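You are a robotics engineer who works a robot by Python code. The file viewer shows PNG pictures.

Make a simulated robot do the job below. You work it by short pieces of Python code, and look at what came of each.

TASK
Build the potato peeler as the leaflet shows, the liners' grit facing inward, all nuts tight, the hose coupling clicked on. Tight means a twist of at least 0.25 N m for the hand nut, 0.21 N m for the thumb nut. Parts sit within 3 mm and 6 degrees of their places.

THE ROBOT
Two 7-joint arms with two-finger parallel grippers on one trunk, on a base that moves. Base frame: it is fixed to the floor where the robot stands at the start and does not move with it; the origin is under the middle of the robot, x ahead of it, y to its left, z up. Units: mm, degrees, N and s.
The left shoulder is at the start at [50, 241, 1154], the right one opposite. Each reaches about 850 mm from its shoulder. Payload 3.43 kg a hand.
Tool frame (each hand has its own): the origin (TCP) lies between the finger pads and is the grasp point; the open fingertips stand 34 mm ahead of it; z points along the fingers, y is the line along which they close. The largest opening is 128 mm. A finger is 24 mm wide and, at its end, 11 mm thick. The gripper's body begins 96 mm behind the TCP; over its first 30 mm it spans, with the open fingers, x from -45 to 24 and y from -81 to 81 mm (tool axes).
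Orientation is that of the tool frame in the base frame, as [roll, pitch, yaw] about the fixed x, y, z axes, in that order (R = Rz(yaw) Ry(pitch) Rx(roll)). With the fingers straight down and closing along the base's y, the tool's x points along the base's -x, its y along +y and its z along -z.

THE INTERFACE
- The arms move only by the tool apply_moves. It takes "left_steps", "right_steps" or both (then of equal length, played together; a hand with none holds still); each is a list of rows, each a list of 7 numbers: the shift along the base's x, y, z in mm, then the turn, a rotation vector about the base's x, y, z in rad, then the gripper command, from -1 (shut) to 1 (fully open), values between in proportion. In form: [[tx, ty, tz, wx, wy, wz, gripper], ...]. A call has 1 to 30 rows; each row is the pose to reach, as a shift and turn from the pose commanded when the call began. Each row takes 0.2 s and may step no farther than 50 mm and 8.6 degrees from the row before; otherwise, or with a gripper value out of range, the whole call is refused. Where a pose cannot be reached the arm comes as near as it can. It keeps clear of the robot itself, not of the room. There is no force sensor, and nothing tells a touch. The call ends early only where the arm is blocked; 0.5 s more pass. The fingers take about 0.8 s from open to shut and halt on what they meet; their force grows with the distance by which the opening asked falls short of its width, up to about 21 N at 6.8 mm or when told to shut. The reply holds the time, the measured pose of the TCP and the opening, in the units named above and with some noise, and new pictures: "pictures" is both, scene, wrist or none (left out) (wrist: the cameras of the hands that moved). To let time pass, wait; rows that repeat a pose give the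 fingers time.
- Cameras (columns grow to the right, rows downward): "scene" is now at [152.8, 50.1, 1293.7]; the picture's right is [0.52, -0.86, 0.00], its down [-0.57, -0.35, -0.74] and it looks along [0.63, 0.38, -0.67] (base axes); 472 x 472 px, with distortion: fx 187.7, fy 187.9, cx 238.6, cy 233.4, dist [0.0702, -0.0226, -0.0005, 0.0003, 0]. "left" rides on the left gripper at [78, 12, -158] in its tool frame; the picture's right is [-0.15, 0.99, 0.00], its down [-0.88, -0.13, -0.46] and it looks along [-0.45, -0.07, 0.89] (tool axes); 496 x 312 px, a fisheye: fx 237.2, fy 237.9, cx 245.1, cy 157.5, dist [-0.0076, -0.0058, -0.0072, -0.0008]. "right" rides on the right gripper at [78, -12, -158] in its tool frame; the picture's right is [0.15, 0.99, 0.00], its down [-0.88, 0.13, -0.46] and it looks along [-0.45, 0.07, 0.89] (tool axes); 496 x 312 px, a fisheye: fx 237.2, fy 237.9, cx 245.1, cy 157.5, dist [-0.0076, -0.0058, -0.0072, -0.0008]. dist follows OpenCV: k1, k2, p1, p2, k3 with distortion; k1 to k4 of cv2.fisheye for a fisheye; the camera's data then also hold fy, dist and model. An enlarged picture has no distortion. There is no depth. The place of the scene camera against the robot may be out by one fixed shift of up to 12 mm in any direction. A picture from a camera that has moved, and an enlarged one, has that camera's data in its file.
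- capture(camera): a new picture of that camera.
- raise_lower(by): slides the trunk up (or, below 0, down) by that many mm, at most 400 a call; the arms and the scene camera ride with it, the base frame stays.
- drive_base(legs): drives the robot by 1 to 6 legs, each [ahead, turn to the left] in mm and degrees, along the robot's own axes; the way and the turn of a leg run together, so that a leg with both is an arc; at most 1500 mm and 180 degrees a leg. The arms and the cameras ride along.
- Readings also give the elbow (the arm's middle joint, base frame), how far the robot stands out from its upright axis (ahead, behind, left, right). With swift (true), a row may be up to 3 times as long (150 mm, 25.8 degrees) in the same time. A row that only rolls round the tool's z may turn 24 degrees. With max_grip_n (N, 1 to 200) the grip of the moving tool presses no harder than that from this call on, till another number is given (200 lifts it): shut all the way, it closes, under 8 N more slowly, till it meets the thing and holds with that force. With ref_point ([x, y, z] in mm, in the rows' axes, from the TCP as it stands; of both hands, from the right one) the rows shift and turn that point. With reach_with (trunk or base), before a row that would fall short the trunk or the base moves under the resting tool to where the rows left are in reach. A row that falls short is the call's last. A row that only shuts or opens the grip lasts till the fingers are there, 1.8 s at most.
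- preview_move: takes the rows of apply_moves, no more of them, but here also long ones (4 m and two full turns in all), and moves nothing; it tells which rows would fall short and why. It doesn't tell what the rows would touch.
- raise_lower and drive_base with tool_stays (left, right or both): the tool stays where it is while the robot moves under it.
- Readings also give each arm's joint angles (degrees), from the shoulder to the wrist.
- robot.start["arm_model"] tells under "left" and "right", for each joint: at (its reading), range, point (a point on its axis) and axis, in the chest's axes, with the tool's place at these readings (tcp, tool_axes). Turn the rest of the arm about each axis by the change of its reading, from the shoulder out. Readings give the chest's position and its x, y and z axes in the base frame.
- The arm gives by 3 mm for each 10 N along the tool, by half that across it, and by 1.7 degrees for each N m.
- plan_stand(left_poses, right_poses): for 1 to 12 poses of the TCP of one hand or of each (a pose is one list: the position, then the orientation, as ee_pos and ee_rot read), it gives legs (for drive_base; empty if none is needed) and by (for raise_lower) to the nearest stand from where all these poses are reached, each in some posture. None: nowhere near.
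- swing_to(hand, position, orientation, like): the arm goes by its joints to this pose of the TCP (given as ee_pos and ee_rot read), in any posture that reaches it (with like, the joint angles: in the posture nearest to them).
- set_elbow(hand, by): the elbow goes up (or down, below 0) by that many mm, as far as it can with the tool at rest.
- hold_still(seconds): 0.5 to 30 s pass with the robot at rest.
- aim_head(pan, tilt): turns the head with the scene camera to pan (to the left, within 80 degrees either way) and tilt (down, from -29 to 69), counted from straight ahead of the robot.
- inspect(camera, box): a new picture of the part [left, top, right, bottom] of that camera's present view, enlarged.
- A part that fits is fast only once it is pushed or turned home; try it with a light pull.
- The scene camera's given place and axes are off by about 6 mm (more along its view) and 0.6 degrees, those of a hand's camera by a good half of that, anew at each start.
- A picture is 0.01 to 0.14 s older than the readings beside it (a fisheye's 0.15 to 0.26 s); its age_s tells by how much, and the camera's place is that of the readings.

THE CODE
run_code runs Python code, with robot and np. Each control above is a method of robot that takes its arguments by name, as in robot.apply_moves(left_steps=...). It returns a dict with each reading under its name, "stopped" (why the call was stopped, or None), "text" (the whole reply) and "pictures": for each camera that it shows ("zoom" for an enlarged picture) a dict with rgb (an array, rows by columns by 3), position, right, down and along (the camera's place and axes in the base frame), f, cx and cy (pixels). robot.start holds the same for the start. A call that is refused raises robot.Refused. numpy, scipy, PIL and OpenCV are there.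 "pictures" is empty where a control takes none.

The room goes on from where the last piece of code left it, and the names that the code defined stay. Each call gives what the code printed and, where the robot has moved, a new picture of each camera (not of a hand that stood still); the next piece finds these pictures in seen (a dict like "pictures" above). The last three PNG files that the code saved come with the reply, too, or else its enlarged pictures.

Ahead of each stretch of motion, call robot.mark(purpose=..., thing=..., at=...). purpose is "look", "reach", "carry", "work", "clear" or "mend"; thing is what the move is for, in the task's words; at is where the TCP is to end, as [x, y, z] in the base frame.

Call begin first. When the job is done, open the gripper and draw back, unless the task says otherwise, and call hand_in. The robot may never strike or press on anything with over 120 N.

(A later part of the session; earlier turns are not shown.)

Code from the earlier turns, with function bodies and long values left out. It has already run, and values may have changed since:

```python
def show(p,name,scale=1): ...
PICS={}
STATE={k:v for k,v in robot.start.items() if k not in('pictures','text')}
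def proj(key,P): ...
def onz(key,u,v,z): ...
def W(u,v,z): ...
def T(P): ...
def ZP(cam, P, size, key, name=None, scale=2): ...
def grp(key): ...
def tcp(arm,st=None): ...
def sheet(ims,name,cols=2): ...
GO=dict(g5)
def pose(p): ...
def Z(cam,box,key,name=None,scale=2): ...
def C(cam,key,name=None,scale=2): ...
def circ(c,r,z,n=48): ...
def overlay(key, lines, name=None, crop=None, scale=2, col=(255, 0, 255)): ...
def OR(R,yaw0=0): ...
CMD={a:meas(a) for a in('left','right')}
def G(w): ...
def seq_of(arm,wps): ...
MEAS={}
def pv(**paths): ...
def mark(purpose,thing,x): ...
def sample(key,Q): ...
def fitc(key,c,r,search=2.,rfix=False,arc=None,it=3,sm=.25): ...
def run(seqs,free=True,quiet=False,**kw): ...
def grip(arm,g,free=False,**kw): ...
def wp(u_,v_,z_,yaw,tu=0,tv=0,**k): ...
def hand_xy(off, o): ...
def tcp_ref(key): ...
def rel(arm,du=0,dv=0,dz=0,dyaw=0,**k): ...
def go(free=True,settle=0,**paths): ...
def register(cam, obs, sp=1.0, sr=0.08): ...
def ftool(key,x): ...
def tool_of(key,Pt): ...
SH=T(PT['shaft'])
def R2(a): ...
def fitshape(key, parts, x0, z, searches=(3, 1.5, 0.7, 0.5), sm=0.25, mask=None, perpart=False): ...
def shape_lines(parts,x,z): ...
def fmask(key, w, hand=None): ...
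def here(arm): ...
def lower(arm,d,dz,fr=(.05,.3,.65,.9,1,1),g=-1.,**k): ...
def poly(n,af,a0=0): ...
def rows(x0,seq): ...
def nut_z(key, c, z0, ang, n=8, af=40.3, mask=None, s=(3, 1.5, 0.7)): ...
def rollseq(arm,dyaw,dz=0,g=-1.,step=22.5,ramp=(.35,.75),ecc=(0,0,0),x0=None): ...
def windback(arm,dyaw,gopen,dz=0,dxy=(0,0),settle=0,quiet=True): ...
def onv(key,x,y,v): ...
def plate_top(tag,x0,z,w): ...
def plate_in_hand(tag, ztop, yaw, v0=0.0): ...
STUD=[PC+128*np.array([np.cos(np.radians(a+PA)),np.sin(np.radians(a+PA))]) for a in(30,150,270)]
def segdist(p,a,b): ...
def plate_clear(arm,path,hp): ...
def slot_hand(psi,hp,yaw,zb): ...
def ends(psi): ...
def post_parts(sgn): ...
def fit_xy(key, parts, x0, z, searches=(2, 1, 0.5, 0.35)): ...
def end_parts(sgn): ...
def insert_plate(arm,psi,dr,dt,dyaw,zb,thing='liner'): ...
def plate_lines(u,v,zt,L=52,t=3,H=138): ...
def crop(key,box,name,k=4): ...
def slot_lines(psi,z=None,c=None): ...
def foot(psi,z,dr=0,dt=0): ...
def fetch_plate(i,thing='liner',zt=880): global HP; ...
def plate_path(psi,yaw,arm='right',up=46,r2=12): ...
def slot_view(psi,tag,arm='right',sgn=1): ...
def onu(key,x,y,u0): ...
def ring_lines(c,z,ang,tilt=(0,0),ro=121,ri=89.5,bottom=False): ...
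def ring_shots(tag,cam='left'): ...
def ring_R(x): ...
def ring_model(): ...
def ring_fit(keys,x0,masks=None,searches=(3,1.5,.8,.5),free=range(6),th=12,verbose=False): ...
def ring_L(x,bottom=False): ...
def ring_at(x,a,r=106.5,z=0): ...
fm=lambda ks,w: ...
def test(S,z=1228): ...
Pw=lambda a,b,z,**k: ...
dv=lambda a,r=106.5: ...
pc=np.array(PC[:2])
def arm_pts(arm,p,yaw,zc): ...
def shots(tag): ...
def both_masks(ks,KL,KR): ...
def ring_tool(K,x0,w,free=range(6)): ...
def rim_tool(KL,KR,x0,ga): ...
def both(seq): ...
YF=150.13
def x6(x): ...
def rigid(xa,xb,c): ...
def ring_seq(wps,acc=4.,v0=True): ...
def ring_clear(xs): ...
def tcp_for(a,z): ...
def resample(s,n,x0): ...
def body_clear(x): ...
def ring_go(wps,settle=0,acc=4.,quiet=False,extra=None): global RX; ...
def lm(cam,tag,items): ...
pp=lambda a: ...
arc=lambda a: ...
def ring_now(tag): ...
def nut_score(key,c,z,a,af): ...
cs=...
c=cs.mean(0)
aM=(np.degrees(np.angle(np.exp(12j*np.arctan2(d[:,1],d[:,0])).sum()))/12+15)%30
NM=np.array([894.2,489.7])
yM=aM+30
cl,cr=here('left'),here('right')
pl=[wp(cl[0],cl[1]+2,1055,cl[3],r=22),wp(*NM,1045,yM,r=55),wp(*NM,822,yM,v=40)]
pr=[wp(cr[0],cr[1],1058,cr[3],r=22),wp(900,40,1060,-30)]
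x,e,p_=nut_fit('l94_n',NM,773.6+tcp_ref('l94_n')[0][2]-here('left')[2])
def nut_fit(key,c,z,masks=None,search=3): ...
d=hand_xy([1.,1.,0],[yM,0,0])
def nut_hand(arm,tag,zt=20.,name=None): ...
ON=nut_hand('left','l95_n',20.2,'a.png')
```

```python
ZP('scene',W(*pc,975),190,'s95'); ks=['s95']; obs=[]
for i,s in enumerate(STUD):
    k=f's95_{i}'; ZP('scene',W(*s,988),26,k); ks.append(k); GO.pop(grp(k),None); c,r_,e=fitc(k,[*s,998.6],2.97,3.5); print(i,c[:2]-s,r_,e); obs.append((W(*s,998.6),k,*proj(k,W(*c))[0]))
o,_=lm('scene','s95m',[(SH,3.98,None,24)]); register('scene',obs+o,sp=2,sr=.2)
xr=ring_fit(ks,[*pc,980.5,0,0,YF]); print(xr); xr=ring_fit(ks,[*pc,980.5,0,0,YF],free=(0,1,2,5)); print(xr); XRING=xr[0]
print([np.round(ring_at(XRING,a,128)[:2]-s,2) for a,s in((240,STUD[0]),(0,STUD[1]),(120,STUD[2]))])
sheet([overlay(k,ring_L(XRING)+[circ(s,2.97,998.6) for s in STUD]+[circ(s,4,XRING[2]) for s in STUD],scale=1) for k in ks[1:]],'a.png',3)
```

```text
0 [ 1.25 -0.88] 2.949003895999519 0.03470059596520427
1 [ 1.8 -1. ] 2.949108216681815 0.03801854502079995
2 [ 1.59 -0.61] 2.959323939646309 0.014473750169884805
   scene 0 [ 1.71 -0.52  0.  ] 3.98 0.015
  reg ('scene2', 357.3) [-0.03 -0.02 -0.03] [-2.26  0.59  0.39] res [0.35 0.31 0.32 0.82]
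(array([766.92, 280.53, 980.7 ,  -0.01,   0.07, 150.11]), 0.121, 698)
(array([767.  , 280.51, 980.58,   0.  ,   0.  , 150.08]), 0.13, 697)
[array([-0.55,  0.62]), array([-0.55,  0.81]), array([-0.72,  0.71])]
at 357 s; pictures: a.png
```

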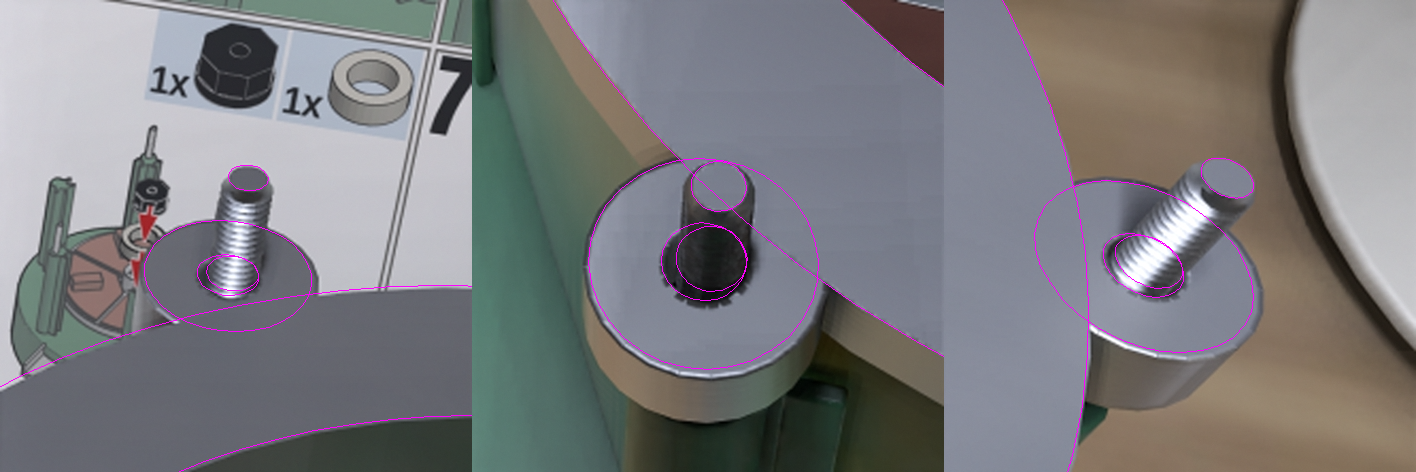

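```python
def stud_in_tool(arm,tag,s,name=None):
    # the stud's place in the tool frame, by way of the ring seen in the hand camera
    ks=[tag+'a',tag+'b',tag+'c']; Z(arm,[160,30,330,200],ks[0],None); ZP(arm,W(*pc,980),200,ks[1]); ZP(arm,W(*s,985),70,ks[2]); w=STATE[arm+'_width']
    P,R=tcp_ref(ks[0]); cn=T(P+R@[0,0,22]); cam=T(pose(PICS[ks[0]])[0])
    def nutmask(Q,zz):
        X=np.c_[Q,zz]; X=cam+(X-cam)*((cn[2]-4-cam[2])/(X[:,2]-cam[2]))[:,None]; return 1.*(np.linalg.norm(X[:,:2]-cn[:2],axis=1)>19)
    x,e,n=ring_fit(ks,XRING,[[fmask(k,w),nutmask] for k in ks],free=(0,1,2,5))
    loc=ring_R(XRING).T@(np.r_[s,998.6]-XRING[:3]); t=tool_of(ks[0],x[:3]+ring_R(x)@loc); print('ring',x-XRING,e,n,'stud tip in tool',t)
    if name: sheet([overlay(k,ring_L(x),scale=1) for k in ks],name,3)
    return t
sB=STUD[0]; Y0=115.; tg=sB-hand_xy(ON*[1,1,0],[Y0,0,0])[:2]; c=here('left')
path=[wp(c[0],c[1],1062,c[3]+25,r=45,v=36),wp(*tg,1062,Y0,r=14,v=36),wp(*tg,1038,Y0,v=14)]
s=seq_of('left',path); s2=rollseq('left',-330,-10,x0=s[-1][0],step=23.3)
print(robot.preview_move(left_steps=rows(CMD['left'],s[1::2]+s[-1:]+s2))['text'])
mark('carry','thumb nut',[*tg,1022])
go(left=path,settle=2)
ON=nut_hand('left','l96_n',20.2); ts=stud_in_tool('left','l96',sB,'a.png')
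ZP('scene',W(*sB,1005),40,'s96','b.png')
```

```text
every row is in reach
t=361.3 left n=19 at [ 877.89  343.13 1036.23  115.07   -0.07    0.14] err [-0.66 -0.23 -1.77  0.07 -0.07  0.14] w 29.2 q [110, -12, -99, 50, 113, -93, 160] chest z 1149.5
nut in tool [-0.14  0.02 20.2 ] flat angle 0.6 af 28.2 0.05 hole [-0.21  0.63] 4.57
ring [-0.12 -0.45 -0.15  0.    0.    0.26] 0.13 381 stud tip in tool [-0.74 -0.33 37.6 ]
at 361 s; pictures: scene, left, a.png, b.png
```

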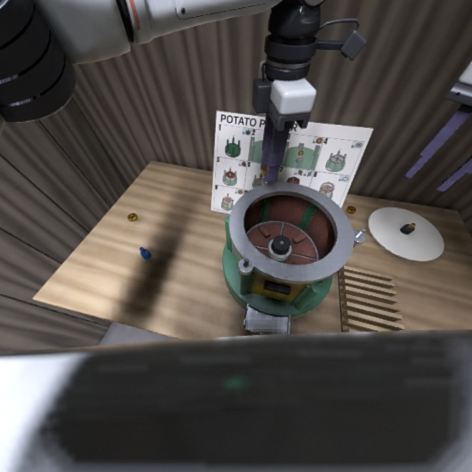

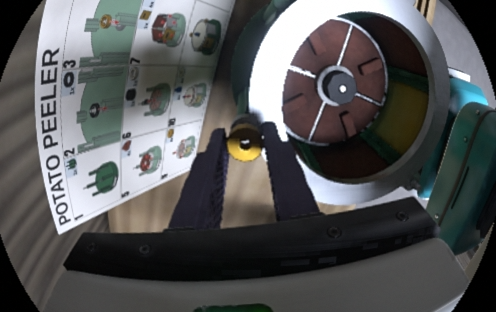

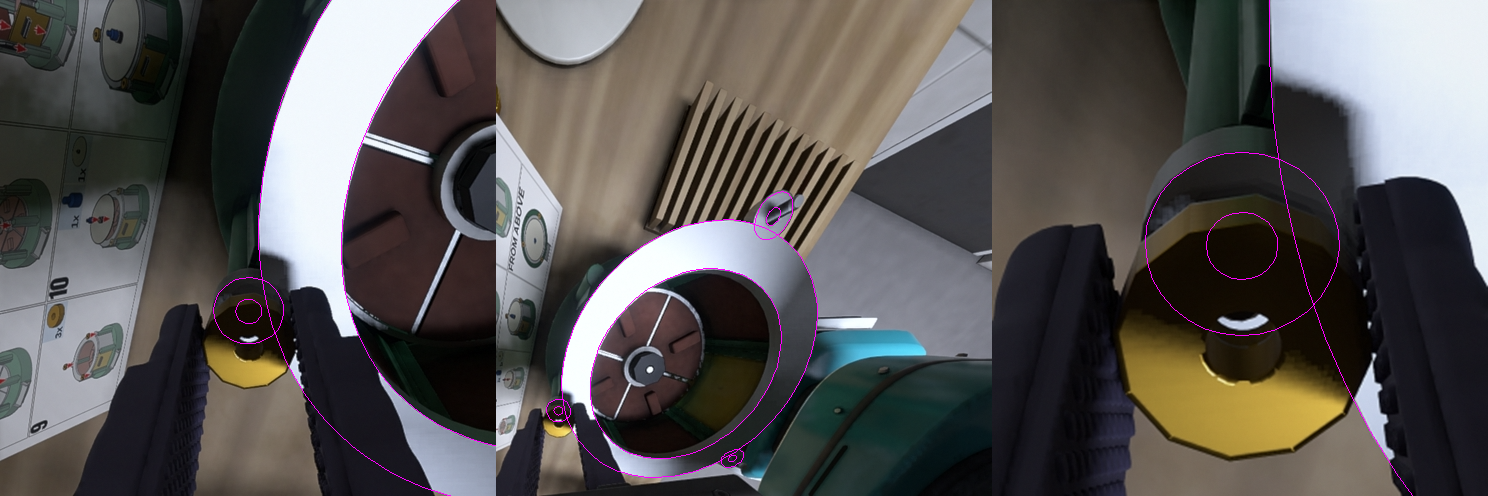

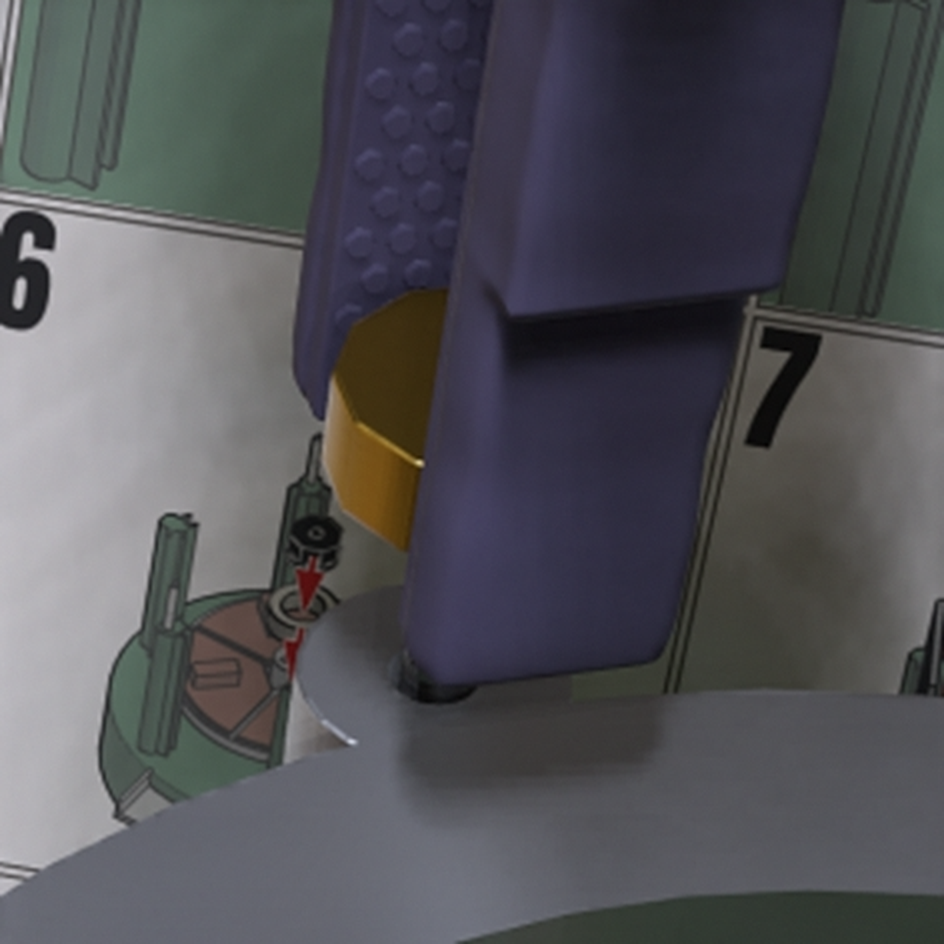

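```python
def probe(arm,tag,s,dz,d=(0,0),fr=(.2,.6,1,1)):
    lower(arm,d,dz,fr=fr,quiet=True); t=stud_in_tool(arm,tag,s); print('  cmd z',round(here(arm)[2],1),'meas',MEAS[arm][2],'w',STATE[arm+'_width'],'sum',round(here(arm)[2]-t[2],2)); return t
d=hand_xy([-.3,-.3,0],[Y0,0,0]); print('sum0',here('left')[2]-ts[2])
mark('work','thumb nut',[*sB,1016])
t1=probe('left','l97',sB,-9,d[:2],fr=(.05,.3,.65,.9,1,1))
if t1[2]<ts[2]-8:
    t2=probe('left','l98',sB,-5)
    ON=nut_hand('left','l98_n',20.2,'a.png')
```

```text
sum0 999.5090471203191
ring [-1.31 -0.27 -0.58  0.    0.   -0.11] 0.102 369 stud tip in tool [ 0.57  0.66 30.52]
  cmd z 1028.1 meas 1029.0187480332713 w 29.2 sum 997.59
at 363 s; pictures: scene, left, 1426_zoom.png, 1428_zoom.png, 1430_zoom.png
```

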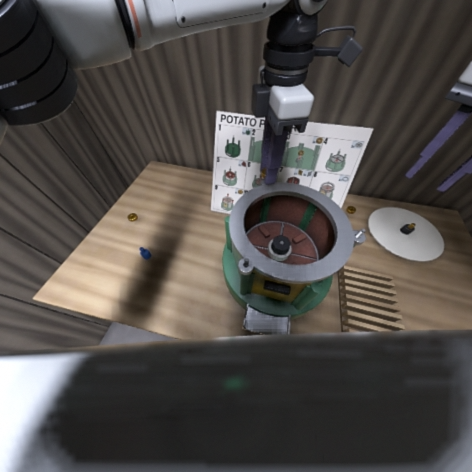

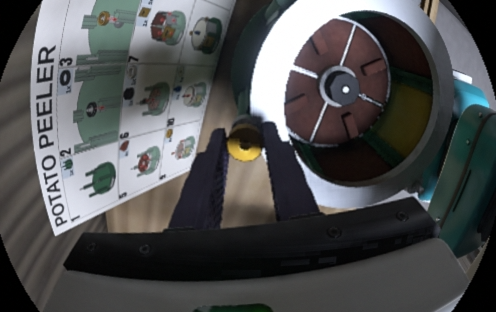

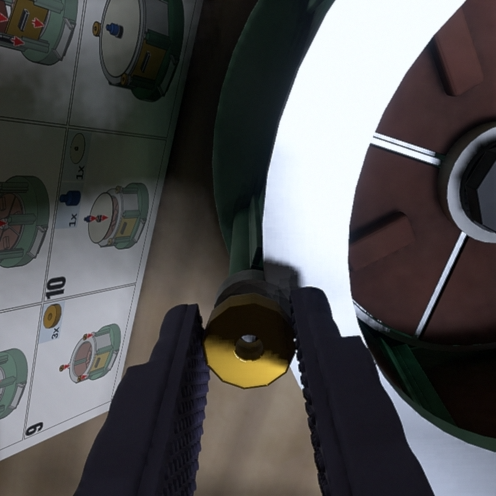

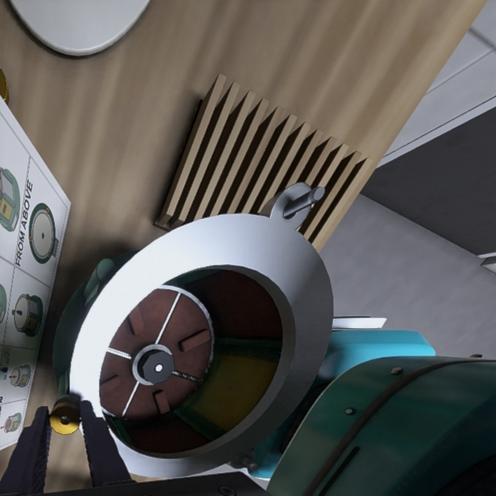

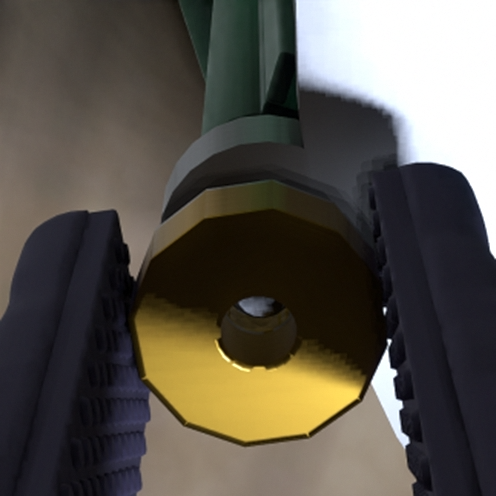

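```python
t2=probe('left','l98',sB,-2,fr=(.5,1,1))
ON=nut_hand('left','l98_n',20.2,'a.png')
ZP('scene',W(*sB,1000),40,'s98'); sheet([overlay('s96',[],scale=1),overlay('s98',[],scale=1)],'b.png')
```

```text
ring [-1.52 -0.19 -1.03  0.    0.   -0.12] 0.112 368 stud tip in tool [ 0.38  0.73 29.32]
  cmd z 1026.1 meas 1027.093086269942 w 29.2 sum 996.8
nut in tool [-0.09  0.28 20.2 ] flat angle 1.0 af 28.6 0.15 hole [0.02 0.75] 4.59
at 363 s; pictures: scene, a.png, b.png
```

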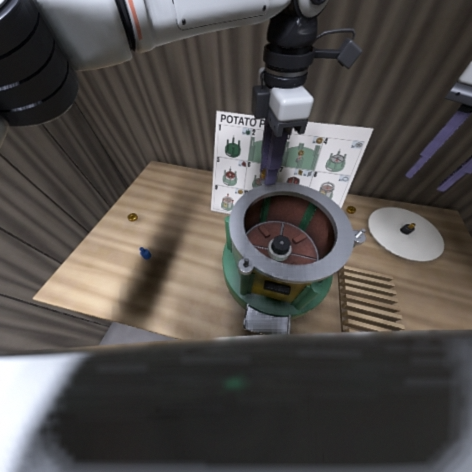

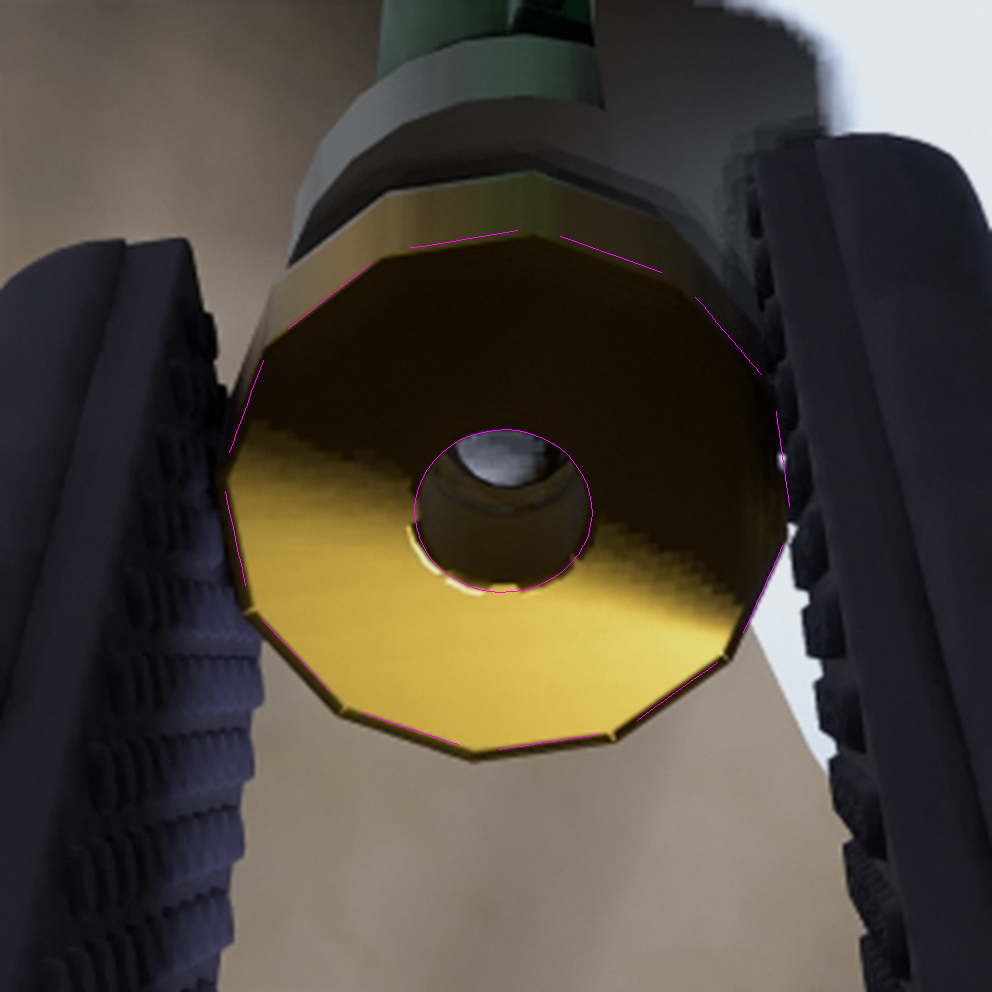

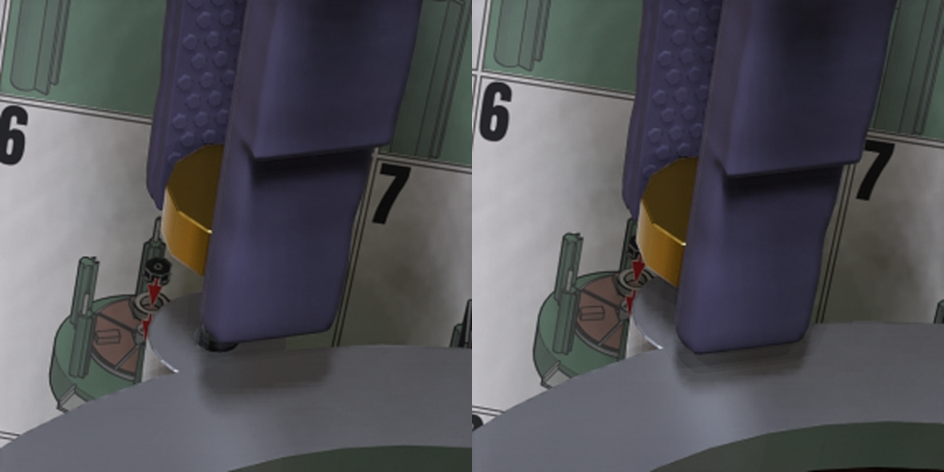

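```python
d=hand_xy([.5,.4,0],[Y0,0,0])
t3=probe('left','l99',sB,-5,d[:2],fr=(.25,.7,1,1))
ON=nut_hand('left','l99_n',20.2,'a.png')
```

```text
ring [-1.15 -0.64 -0.37  0.    0.    0.37] 0.099 351 stud tip in tool [-1.69  0.59 23.13]
  cmd z 1021.1 meas 1022.1767983422585 w 29.2 sum 997.98
nut in tool [-0.08  0.28 20.2 ] flat angle 0.9 af 28.6 0.14 hole [-0.05  0.76] 4.58
at 364 s; pictures: scene, left, a.png
```

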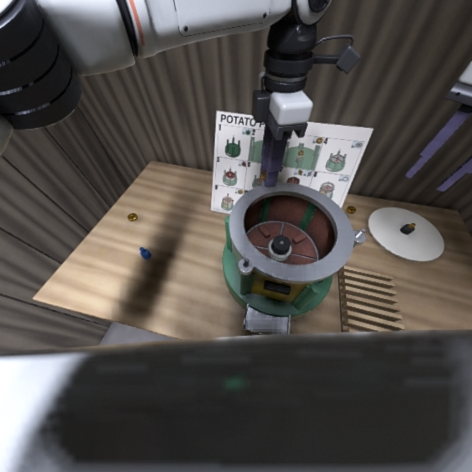

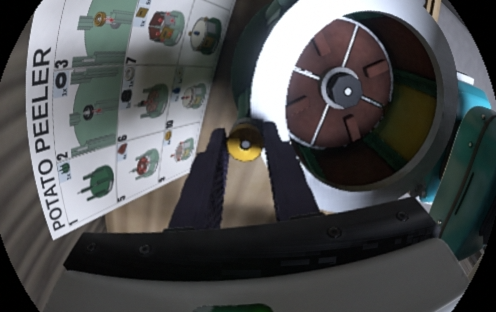

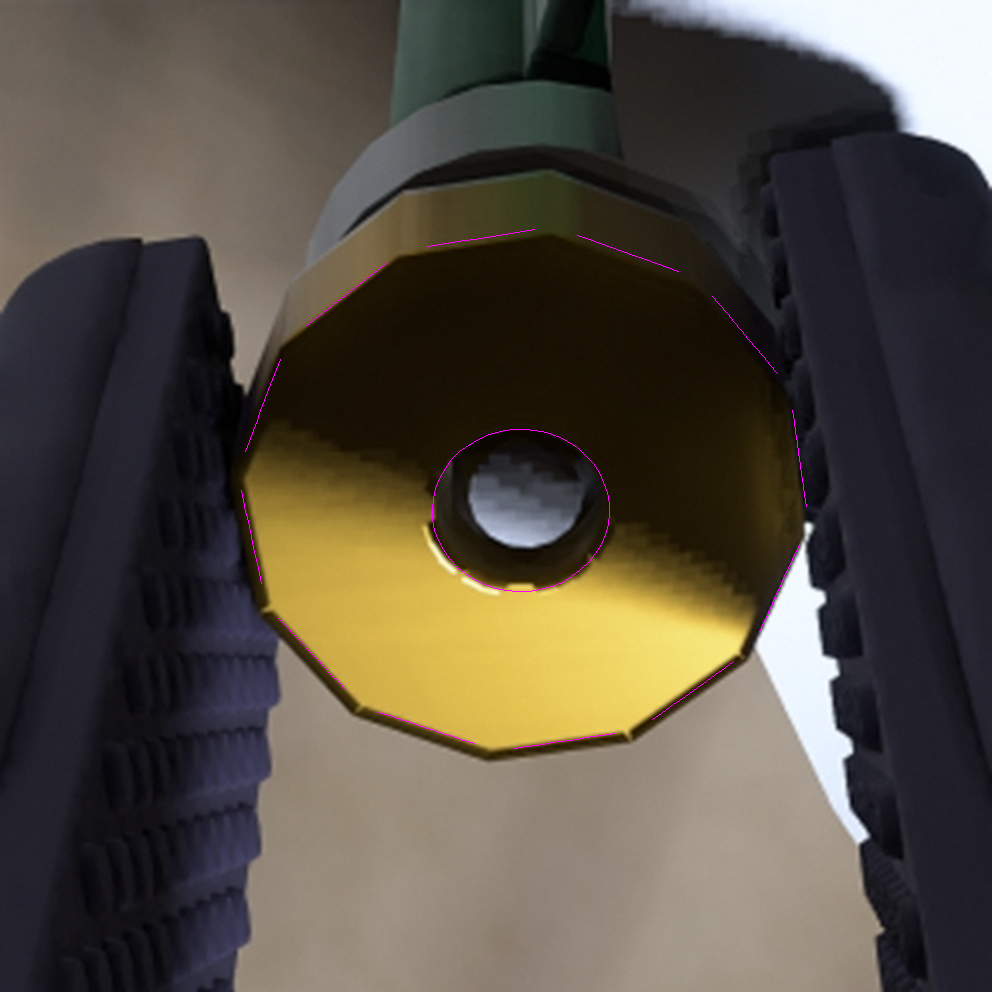

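```python
t4=probe('left','l100',sB,-3.5,fr=(.3,.8,1,1))
ON=nut_hand('left','l100_n',20.2,'a.png')
```

```text
ring [-1.26  1.13  0.41  0.    0.    0.27] 0.096 357 stud tip in tool [-1.25  0.3  21.4 ]
  cmd z 1017.6 meas 1020.1526425930979 w 29.2 sum 996.21
nut in tool [-0.22  0.02 20.2 ] flat angle 1.3 af 28.2 0.05 hole [-0.23  0.63] 4.56
at 365 s; pictures: scene, a.png
```

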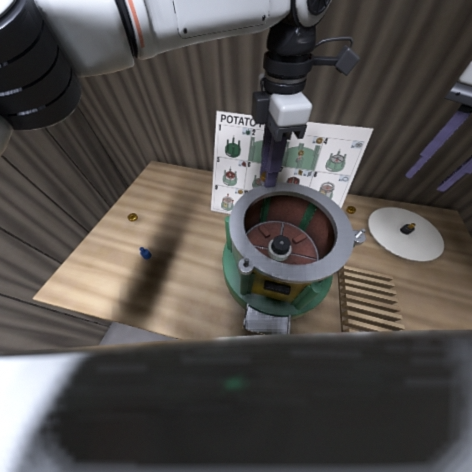

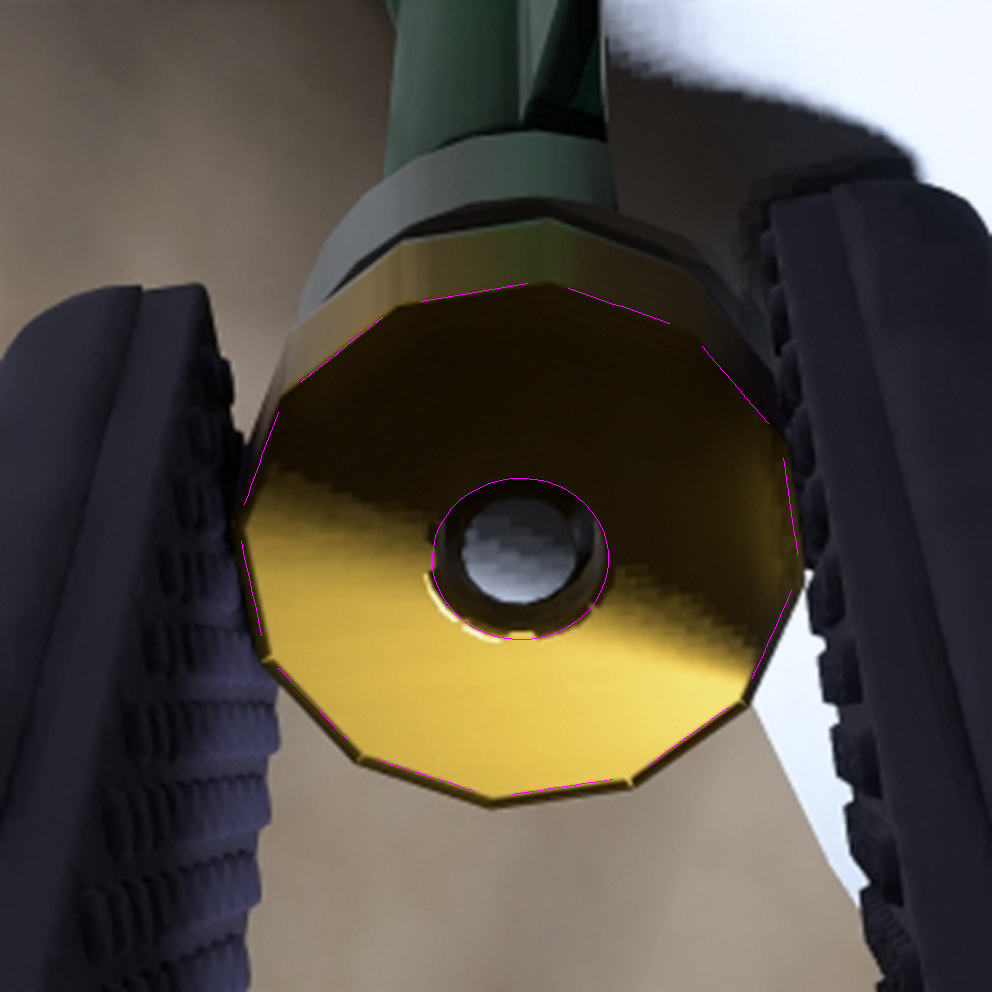

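```python
run({'left':rollseq('left',-330,-1.15,step=23.3,ecc=(-.5,0,0))+[]},free=False)
t5=stud_in_tool('left','l101',sB); ON=nut_hand('left','l101_n',20.2,'a.png'); print('sum',here('left')[2]-t5[2])
ZP('scene',W(*sB,990),34,'s101','b.png')
```

```text
t=368.8 left n=16 at [ 878.18  343.15 1018.69 -215.19    0.14   -0.01] err [-0.23 -0.04  2.22 -0.23  0.18 -0.08] w 29.2 q [100, -11, -85, 52, 96, -99, -168] chest z 1151.6
ring [-3.09  3.8   0.65  0.    0.    1.91] 0.08 242 stud tip in tool [-8.72 -3.63 19.53]
nut in tool [-0.65  0.15 20.2 ] flat angle 2.2 af 27.8 0.17 hole [0.19 0.06] 4.93
sum 996.9349129168601
at 369 s; pictures: scene, left, a.png, b.png
```

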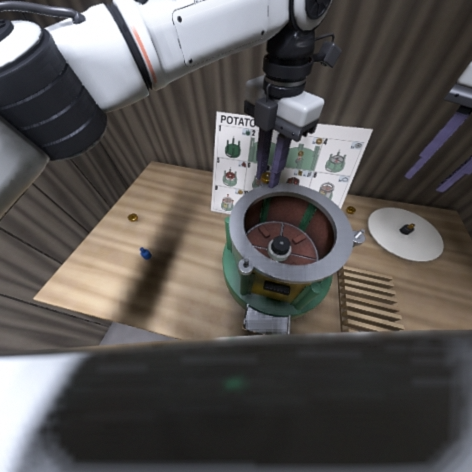

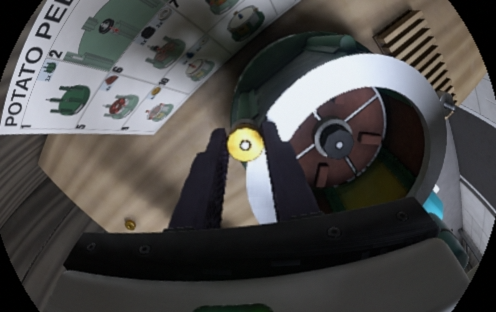

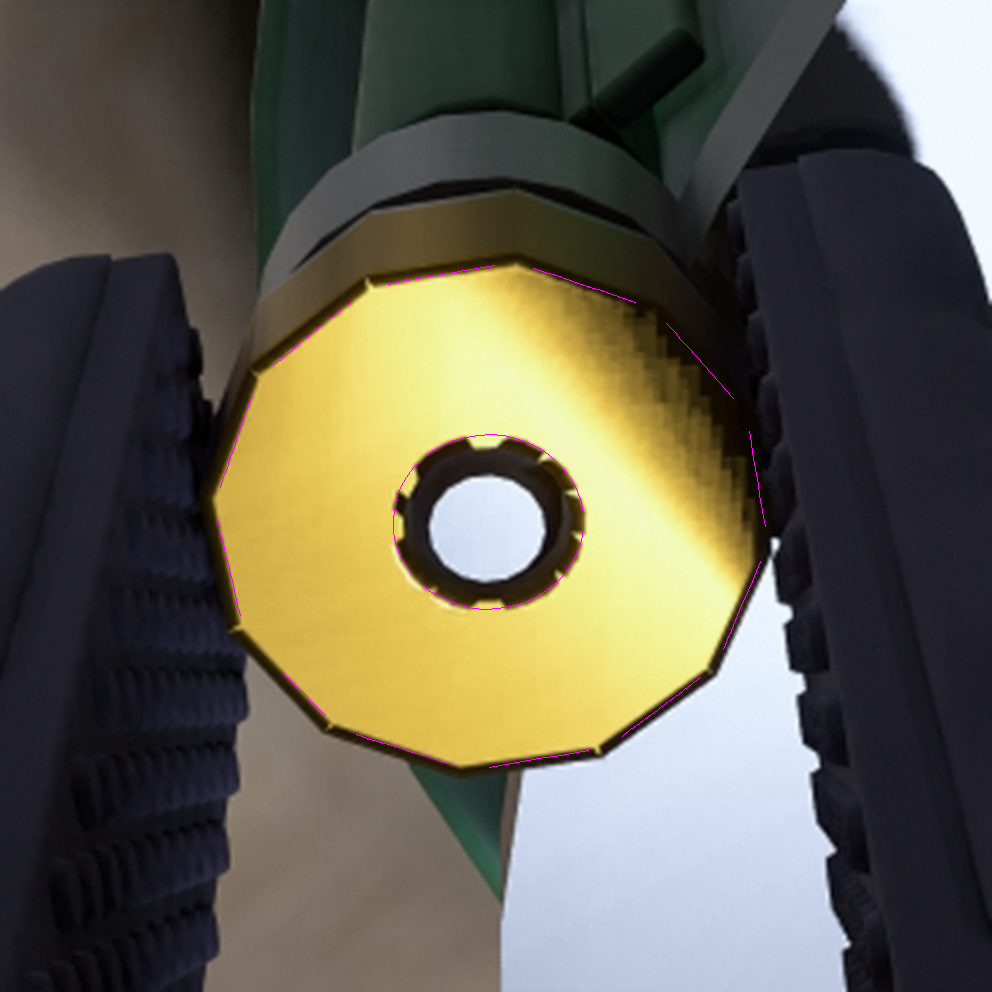

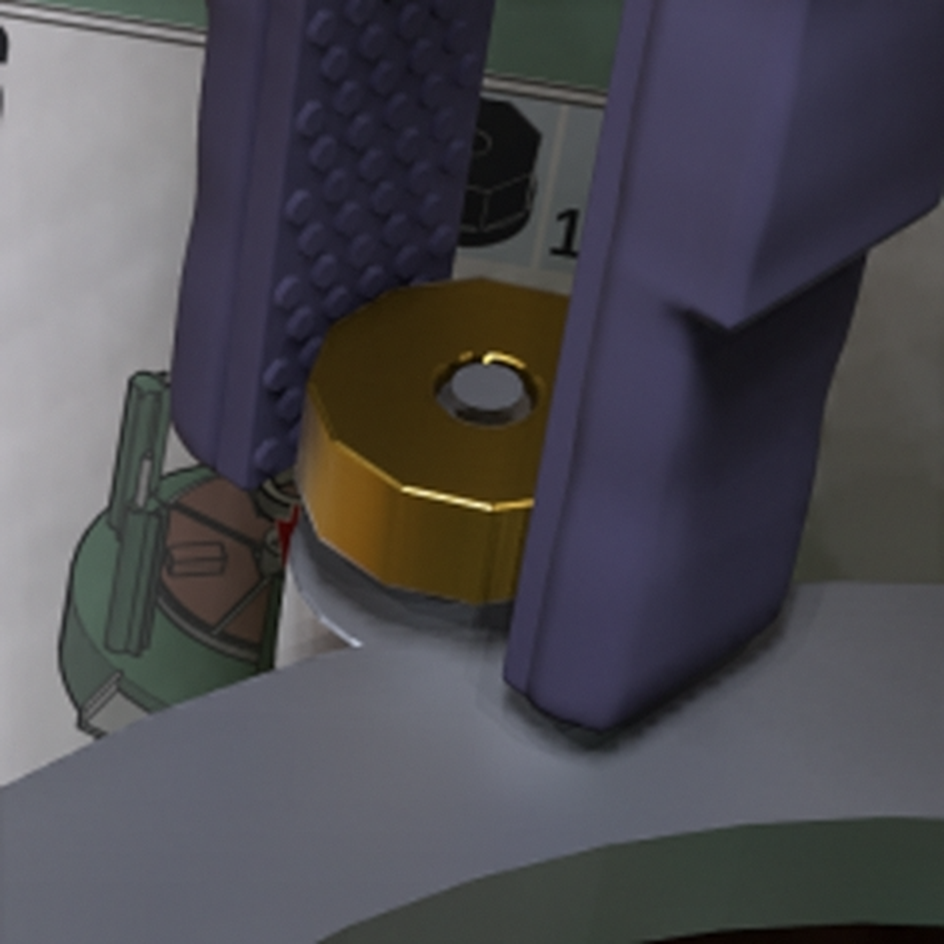

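```python
def nut_top(tag,s,arm,z0=997.5):
    ZP('scene',W(*s,992),30,tag); C(arm,tag+'h'); m=fmask(tag,STATE[arm+'_width'],tag+'h'); c,r_,e=fitc(tag,[*s,998.6],2.97,3.)
    ya=MEAS[arm][3]; b=nut_z(tag,c[:2],z0,[ya,ya+5,ya+10,ya+15,ya+20,ya+25],12,28.8,mask=m); print('  tip',np.round(c[:2]-s,2),round(r_,2),'nut top',b[1],'flats vs hand',round(b[2]-ya),'w',STATE[arm+'_width'],'yaw err',round(MEAS[arm][3]-here(arm)[3],2),'z',round(MEAS[arm][2],1)); return b[1]
nut_top('s101t',sB,'left')
def stroke(arm,dyaw,zs,back=330,dxy=(0,0)):
    # zs: the aimed height at the stroke's start
    windback(arm,back,G(38),dz=zs-here(arm)[2],dxy=dxy); grip(arm,-1,quiet=True); w0=STATE[arm+'_width']; z0=MEAS[arm][2]
    run({arm:rollseq(arm,dyaw,dyaw/360*1.25,step=23.3)},free=False,quiet=True); print('stroke: grip',w0,'z',round(z0,1),'->',MEAS[arm],STATE[arm+'_width'])
e=hand_xy([-.5,0,0],[-215,0,0])
for i in range(2):
    stroke('left',-330,1017.0,dxy=e[:2] if i==0 else (0,0)); z=nut_top(f's10{2+i}t',sB,'left')
    if STATE['left_width']>29.7 or abs(MEAS['left'][3]-here('left')[3])>.5: break
show(PICS[f's10{2+i}t'],'a.png',2)
```

```text
tip [ 1.23 -0.92] 2.99 nut top 998.0 flats vs hand 0 w 29.2 yaw err -0.23 z 1018.7
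stroke: grip 28.4 z 1017.9 -> [ 877.35  343.69 1016.1  -215.19    0.08   -0.01] 27.4
  tip [ 1.22 -0.98] 2.98 nut top 996.8 flats vs hand 20 w 27.4 yaw err -0.22 z 1016.1
stroke: grip 29.0 z 1017.5 -> [ 878.68  343.79 1016.38 -215.37    0.33    0.21] 27.2
  tip [ 1.13 -1.02] 2.98 nut top 995.7 flats vs hand 5 w 27.2 yaw err -0.4 z 1016.4
at 386 s; pictures: scene, a.png
```

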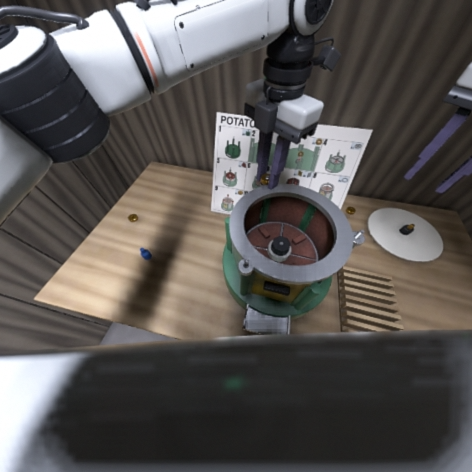

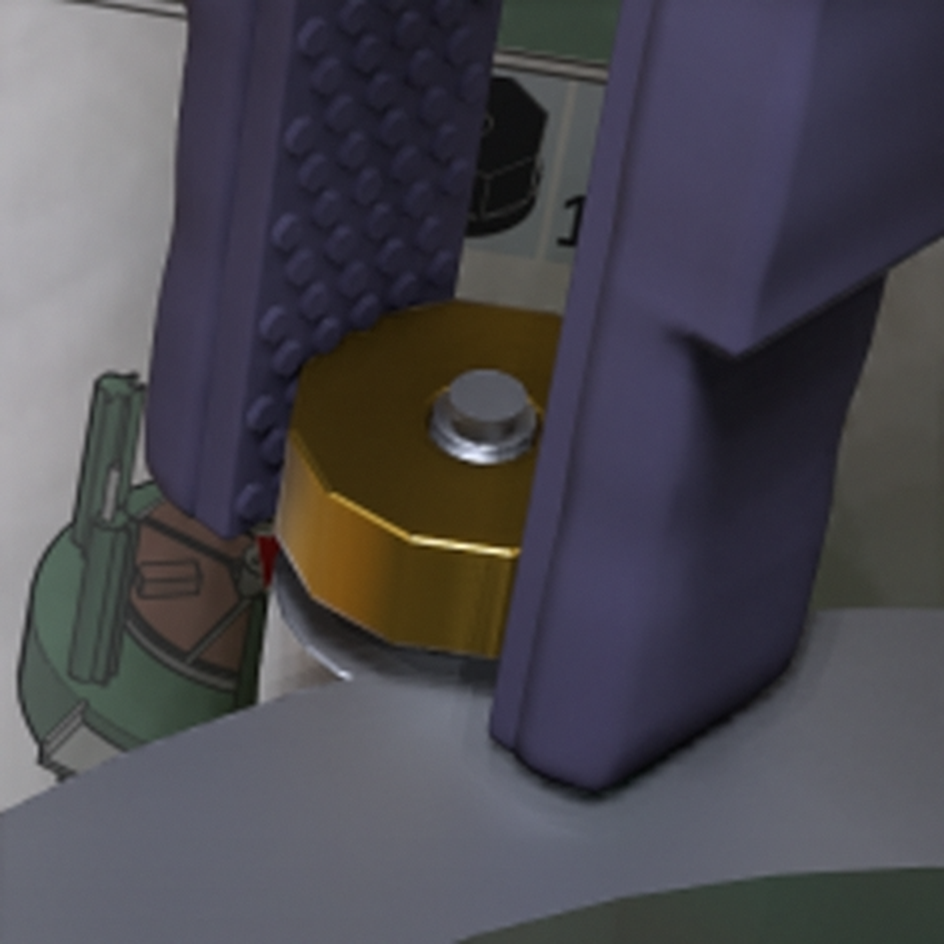

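```python
ON=nut_hand('left','l104_n',20.5)
sheet([overlay('l104_n',[]),overlay('l101_n',[])],'a.png')
ZP('right',W(*sB,990),30,'r104_n','b.png')
for k in('s101t','s102t','s103t'): s=PICS[k]['state']; print(s['left_ee_pos'],s['left_ee_rot'],s['left_width'])
```

```text
nut in tool [-0.57 -0.03 20.5 ] flat angle 7.9 af 27.8 0.09 hole [ 0.02 -0.01] 4.94
[756.7, 562.4, 1018.6] [-179.8, 0.1, -19.9] 29.2
[756.1, 562.7, 1015.6] [-179.9, 0.0, -19.9] 27.4
[756.8, 563.4, 1016.3] [-179.8, 0.4, -20.1] 27.2
at 386 s; pictures: a.png, b.png
```

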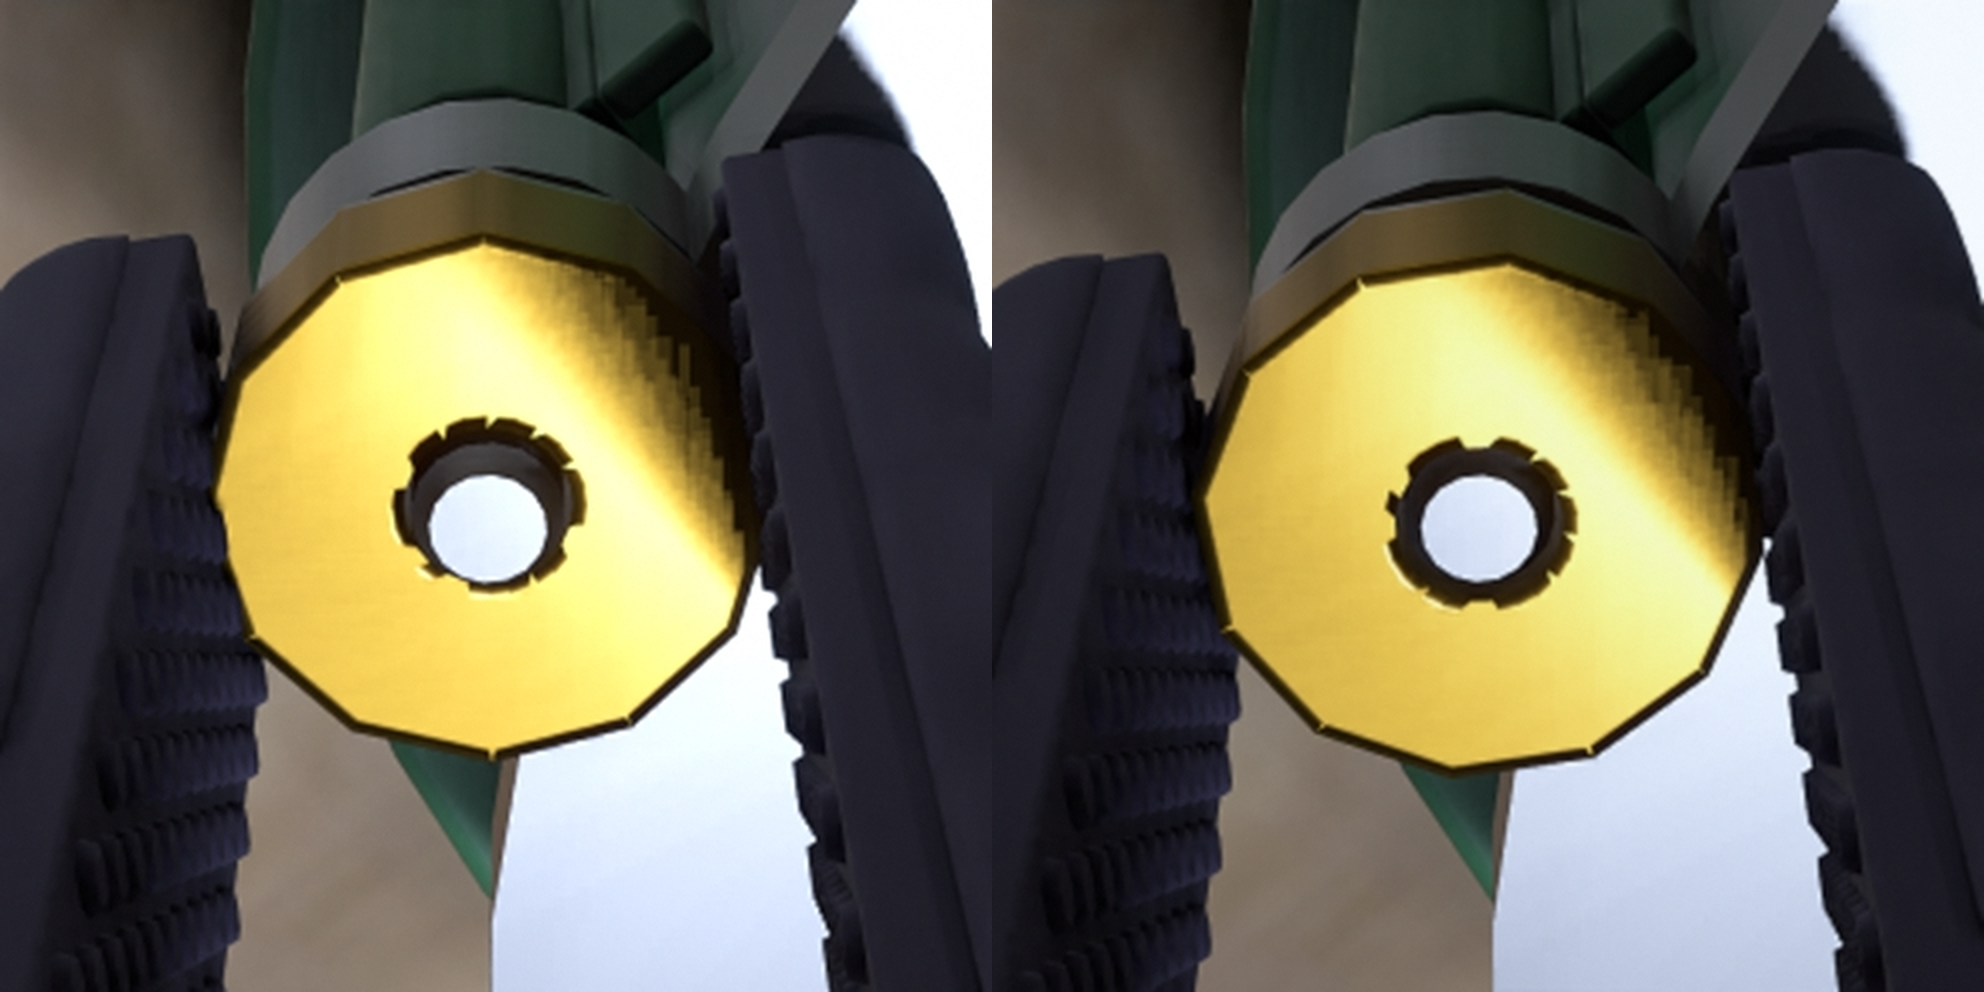

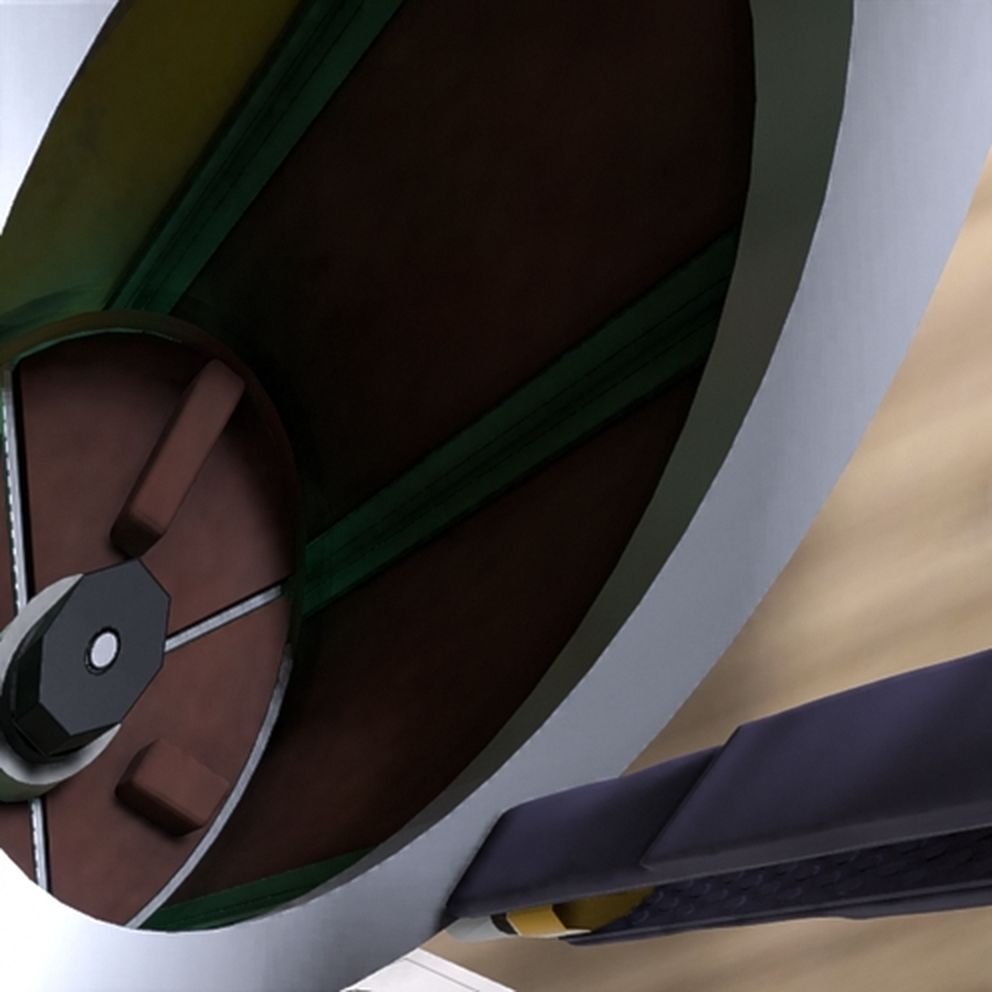

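```python
def twist_state(arm,tag):
    ya=[MEAS[arm][3]]; P,R=tcp(arm); ZP(arm,P+R@[0,0,20],64,tag); c=ftool(tag,[0,0,20.5]); x,af,e,dh,rh=nut_fit(tag,c,c[2],[fmask(tag,STATE[arm+'_width'])]); yh=OR(tcp_ref(tag)[1],CMD[arm][3])[0]
    print('  yaw aim %.1f give %.2f width %.1f z %.1f flats: in hand %.1f, in room %.1f'%(here(arm)[3],MEAS[arm][3]-here(arm)[3],STATE[arm+'_width'],MEAS[arm][2],(x[2]-yh+15)%30-15,x[2]%30))
    return MEAS[arm][3]-here(arm)[3]
def turn(arm,dyaw,dz=None,step=15):
    s=rollseq(arm,dyaw,dyaw/360*1.25 if dz is None else dz,step=step); run({arm:s+s[-1:]},free=False,quiet=True)
windback('left',240+7,G(38),dz=1016.3-here('left')[2]); grip('left',-1,quiet=True); twist_state('left','l105a')
turn('left',-75,-.2); twist_state('left','l105b'); nut_top('s105t',sB,'left',996)
sheet([overlay('l105a',[],scale=1),overlay('l105b',[],scale=1),overlay('s105t',[],scale=1)],'a.png',3)
```

```text
yaw aim 32.0 give -0.14 width 29.3 z 1017.3 flats: in hand 1.9, in room 3.7
  yaw aim -43.0 give -0.21 width 29.3 z 1017.5 flats: in hand 0.5, in room 17.3
  tip [ 1.22 -0.88] 2.91 nut top 996.2 flats vs hand 0 w 29.3 yaw err -0.21 z 1017.5
at 393 s; pictures: scene, left, a.png
```

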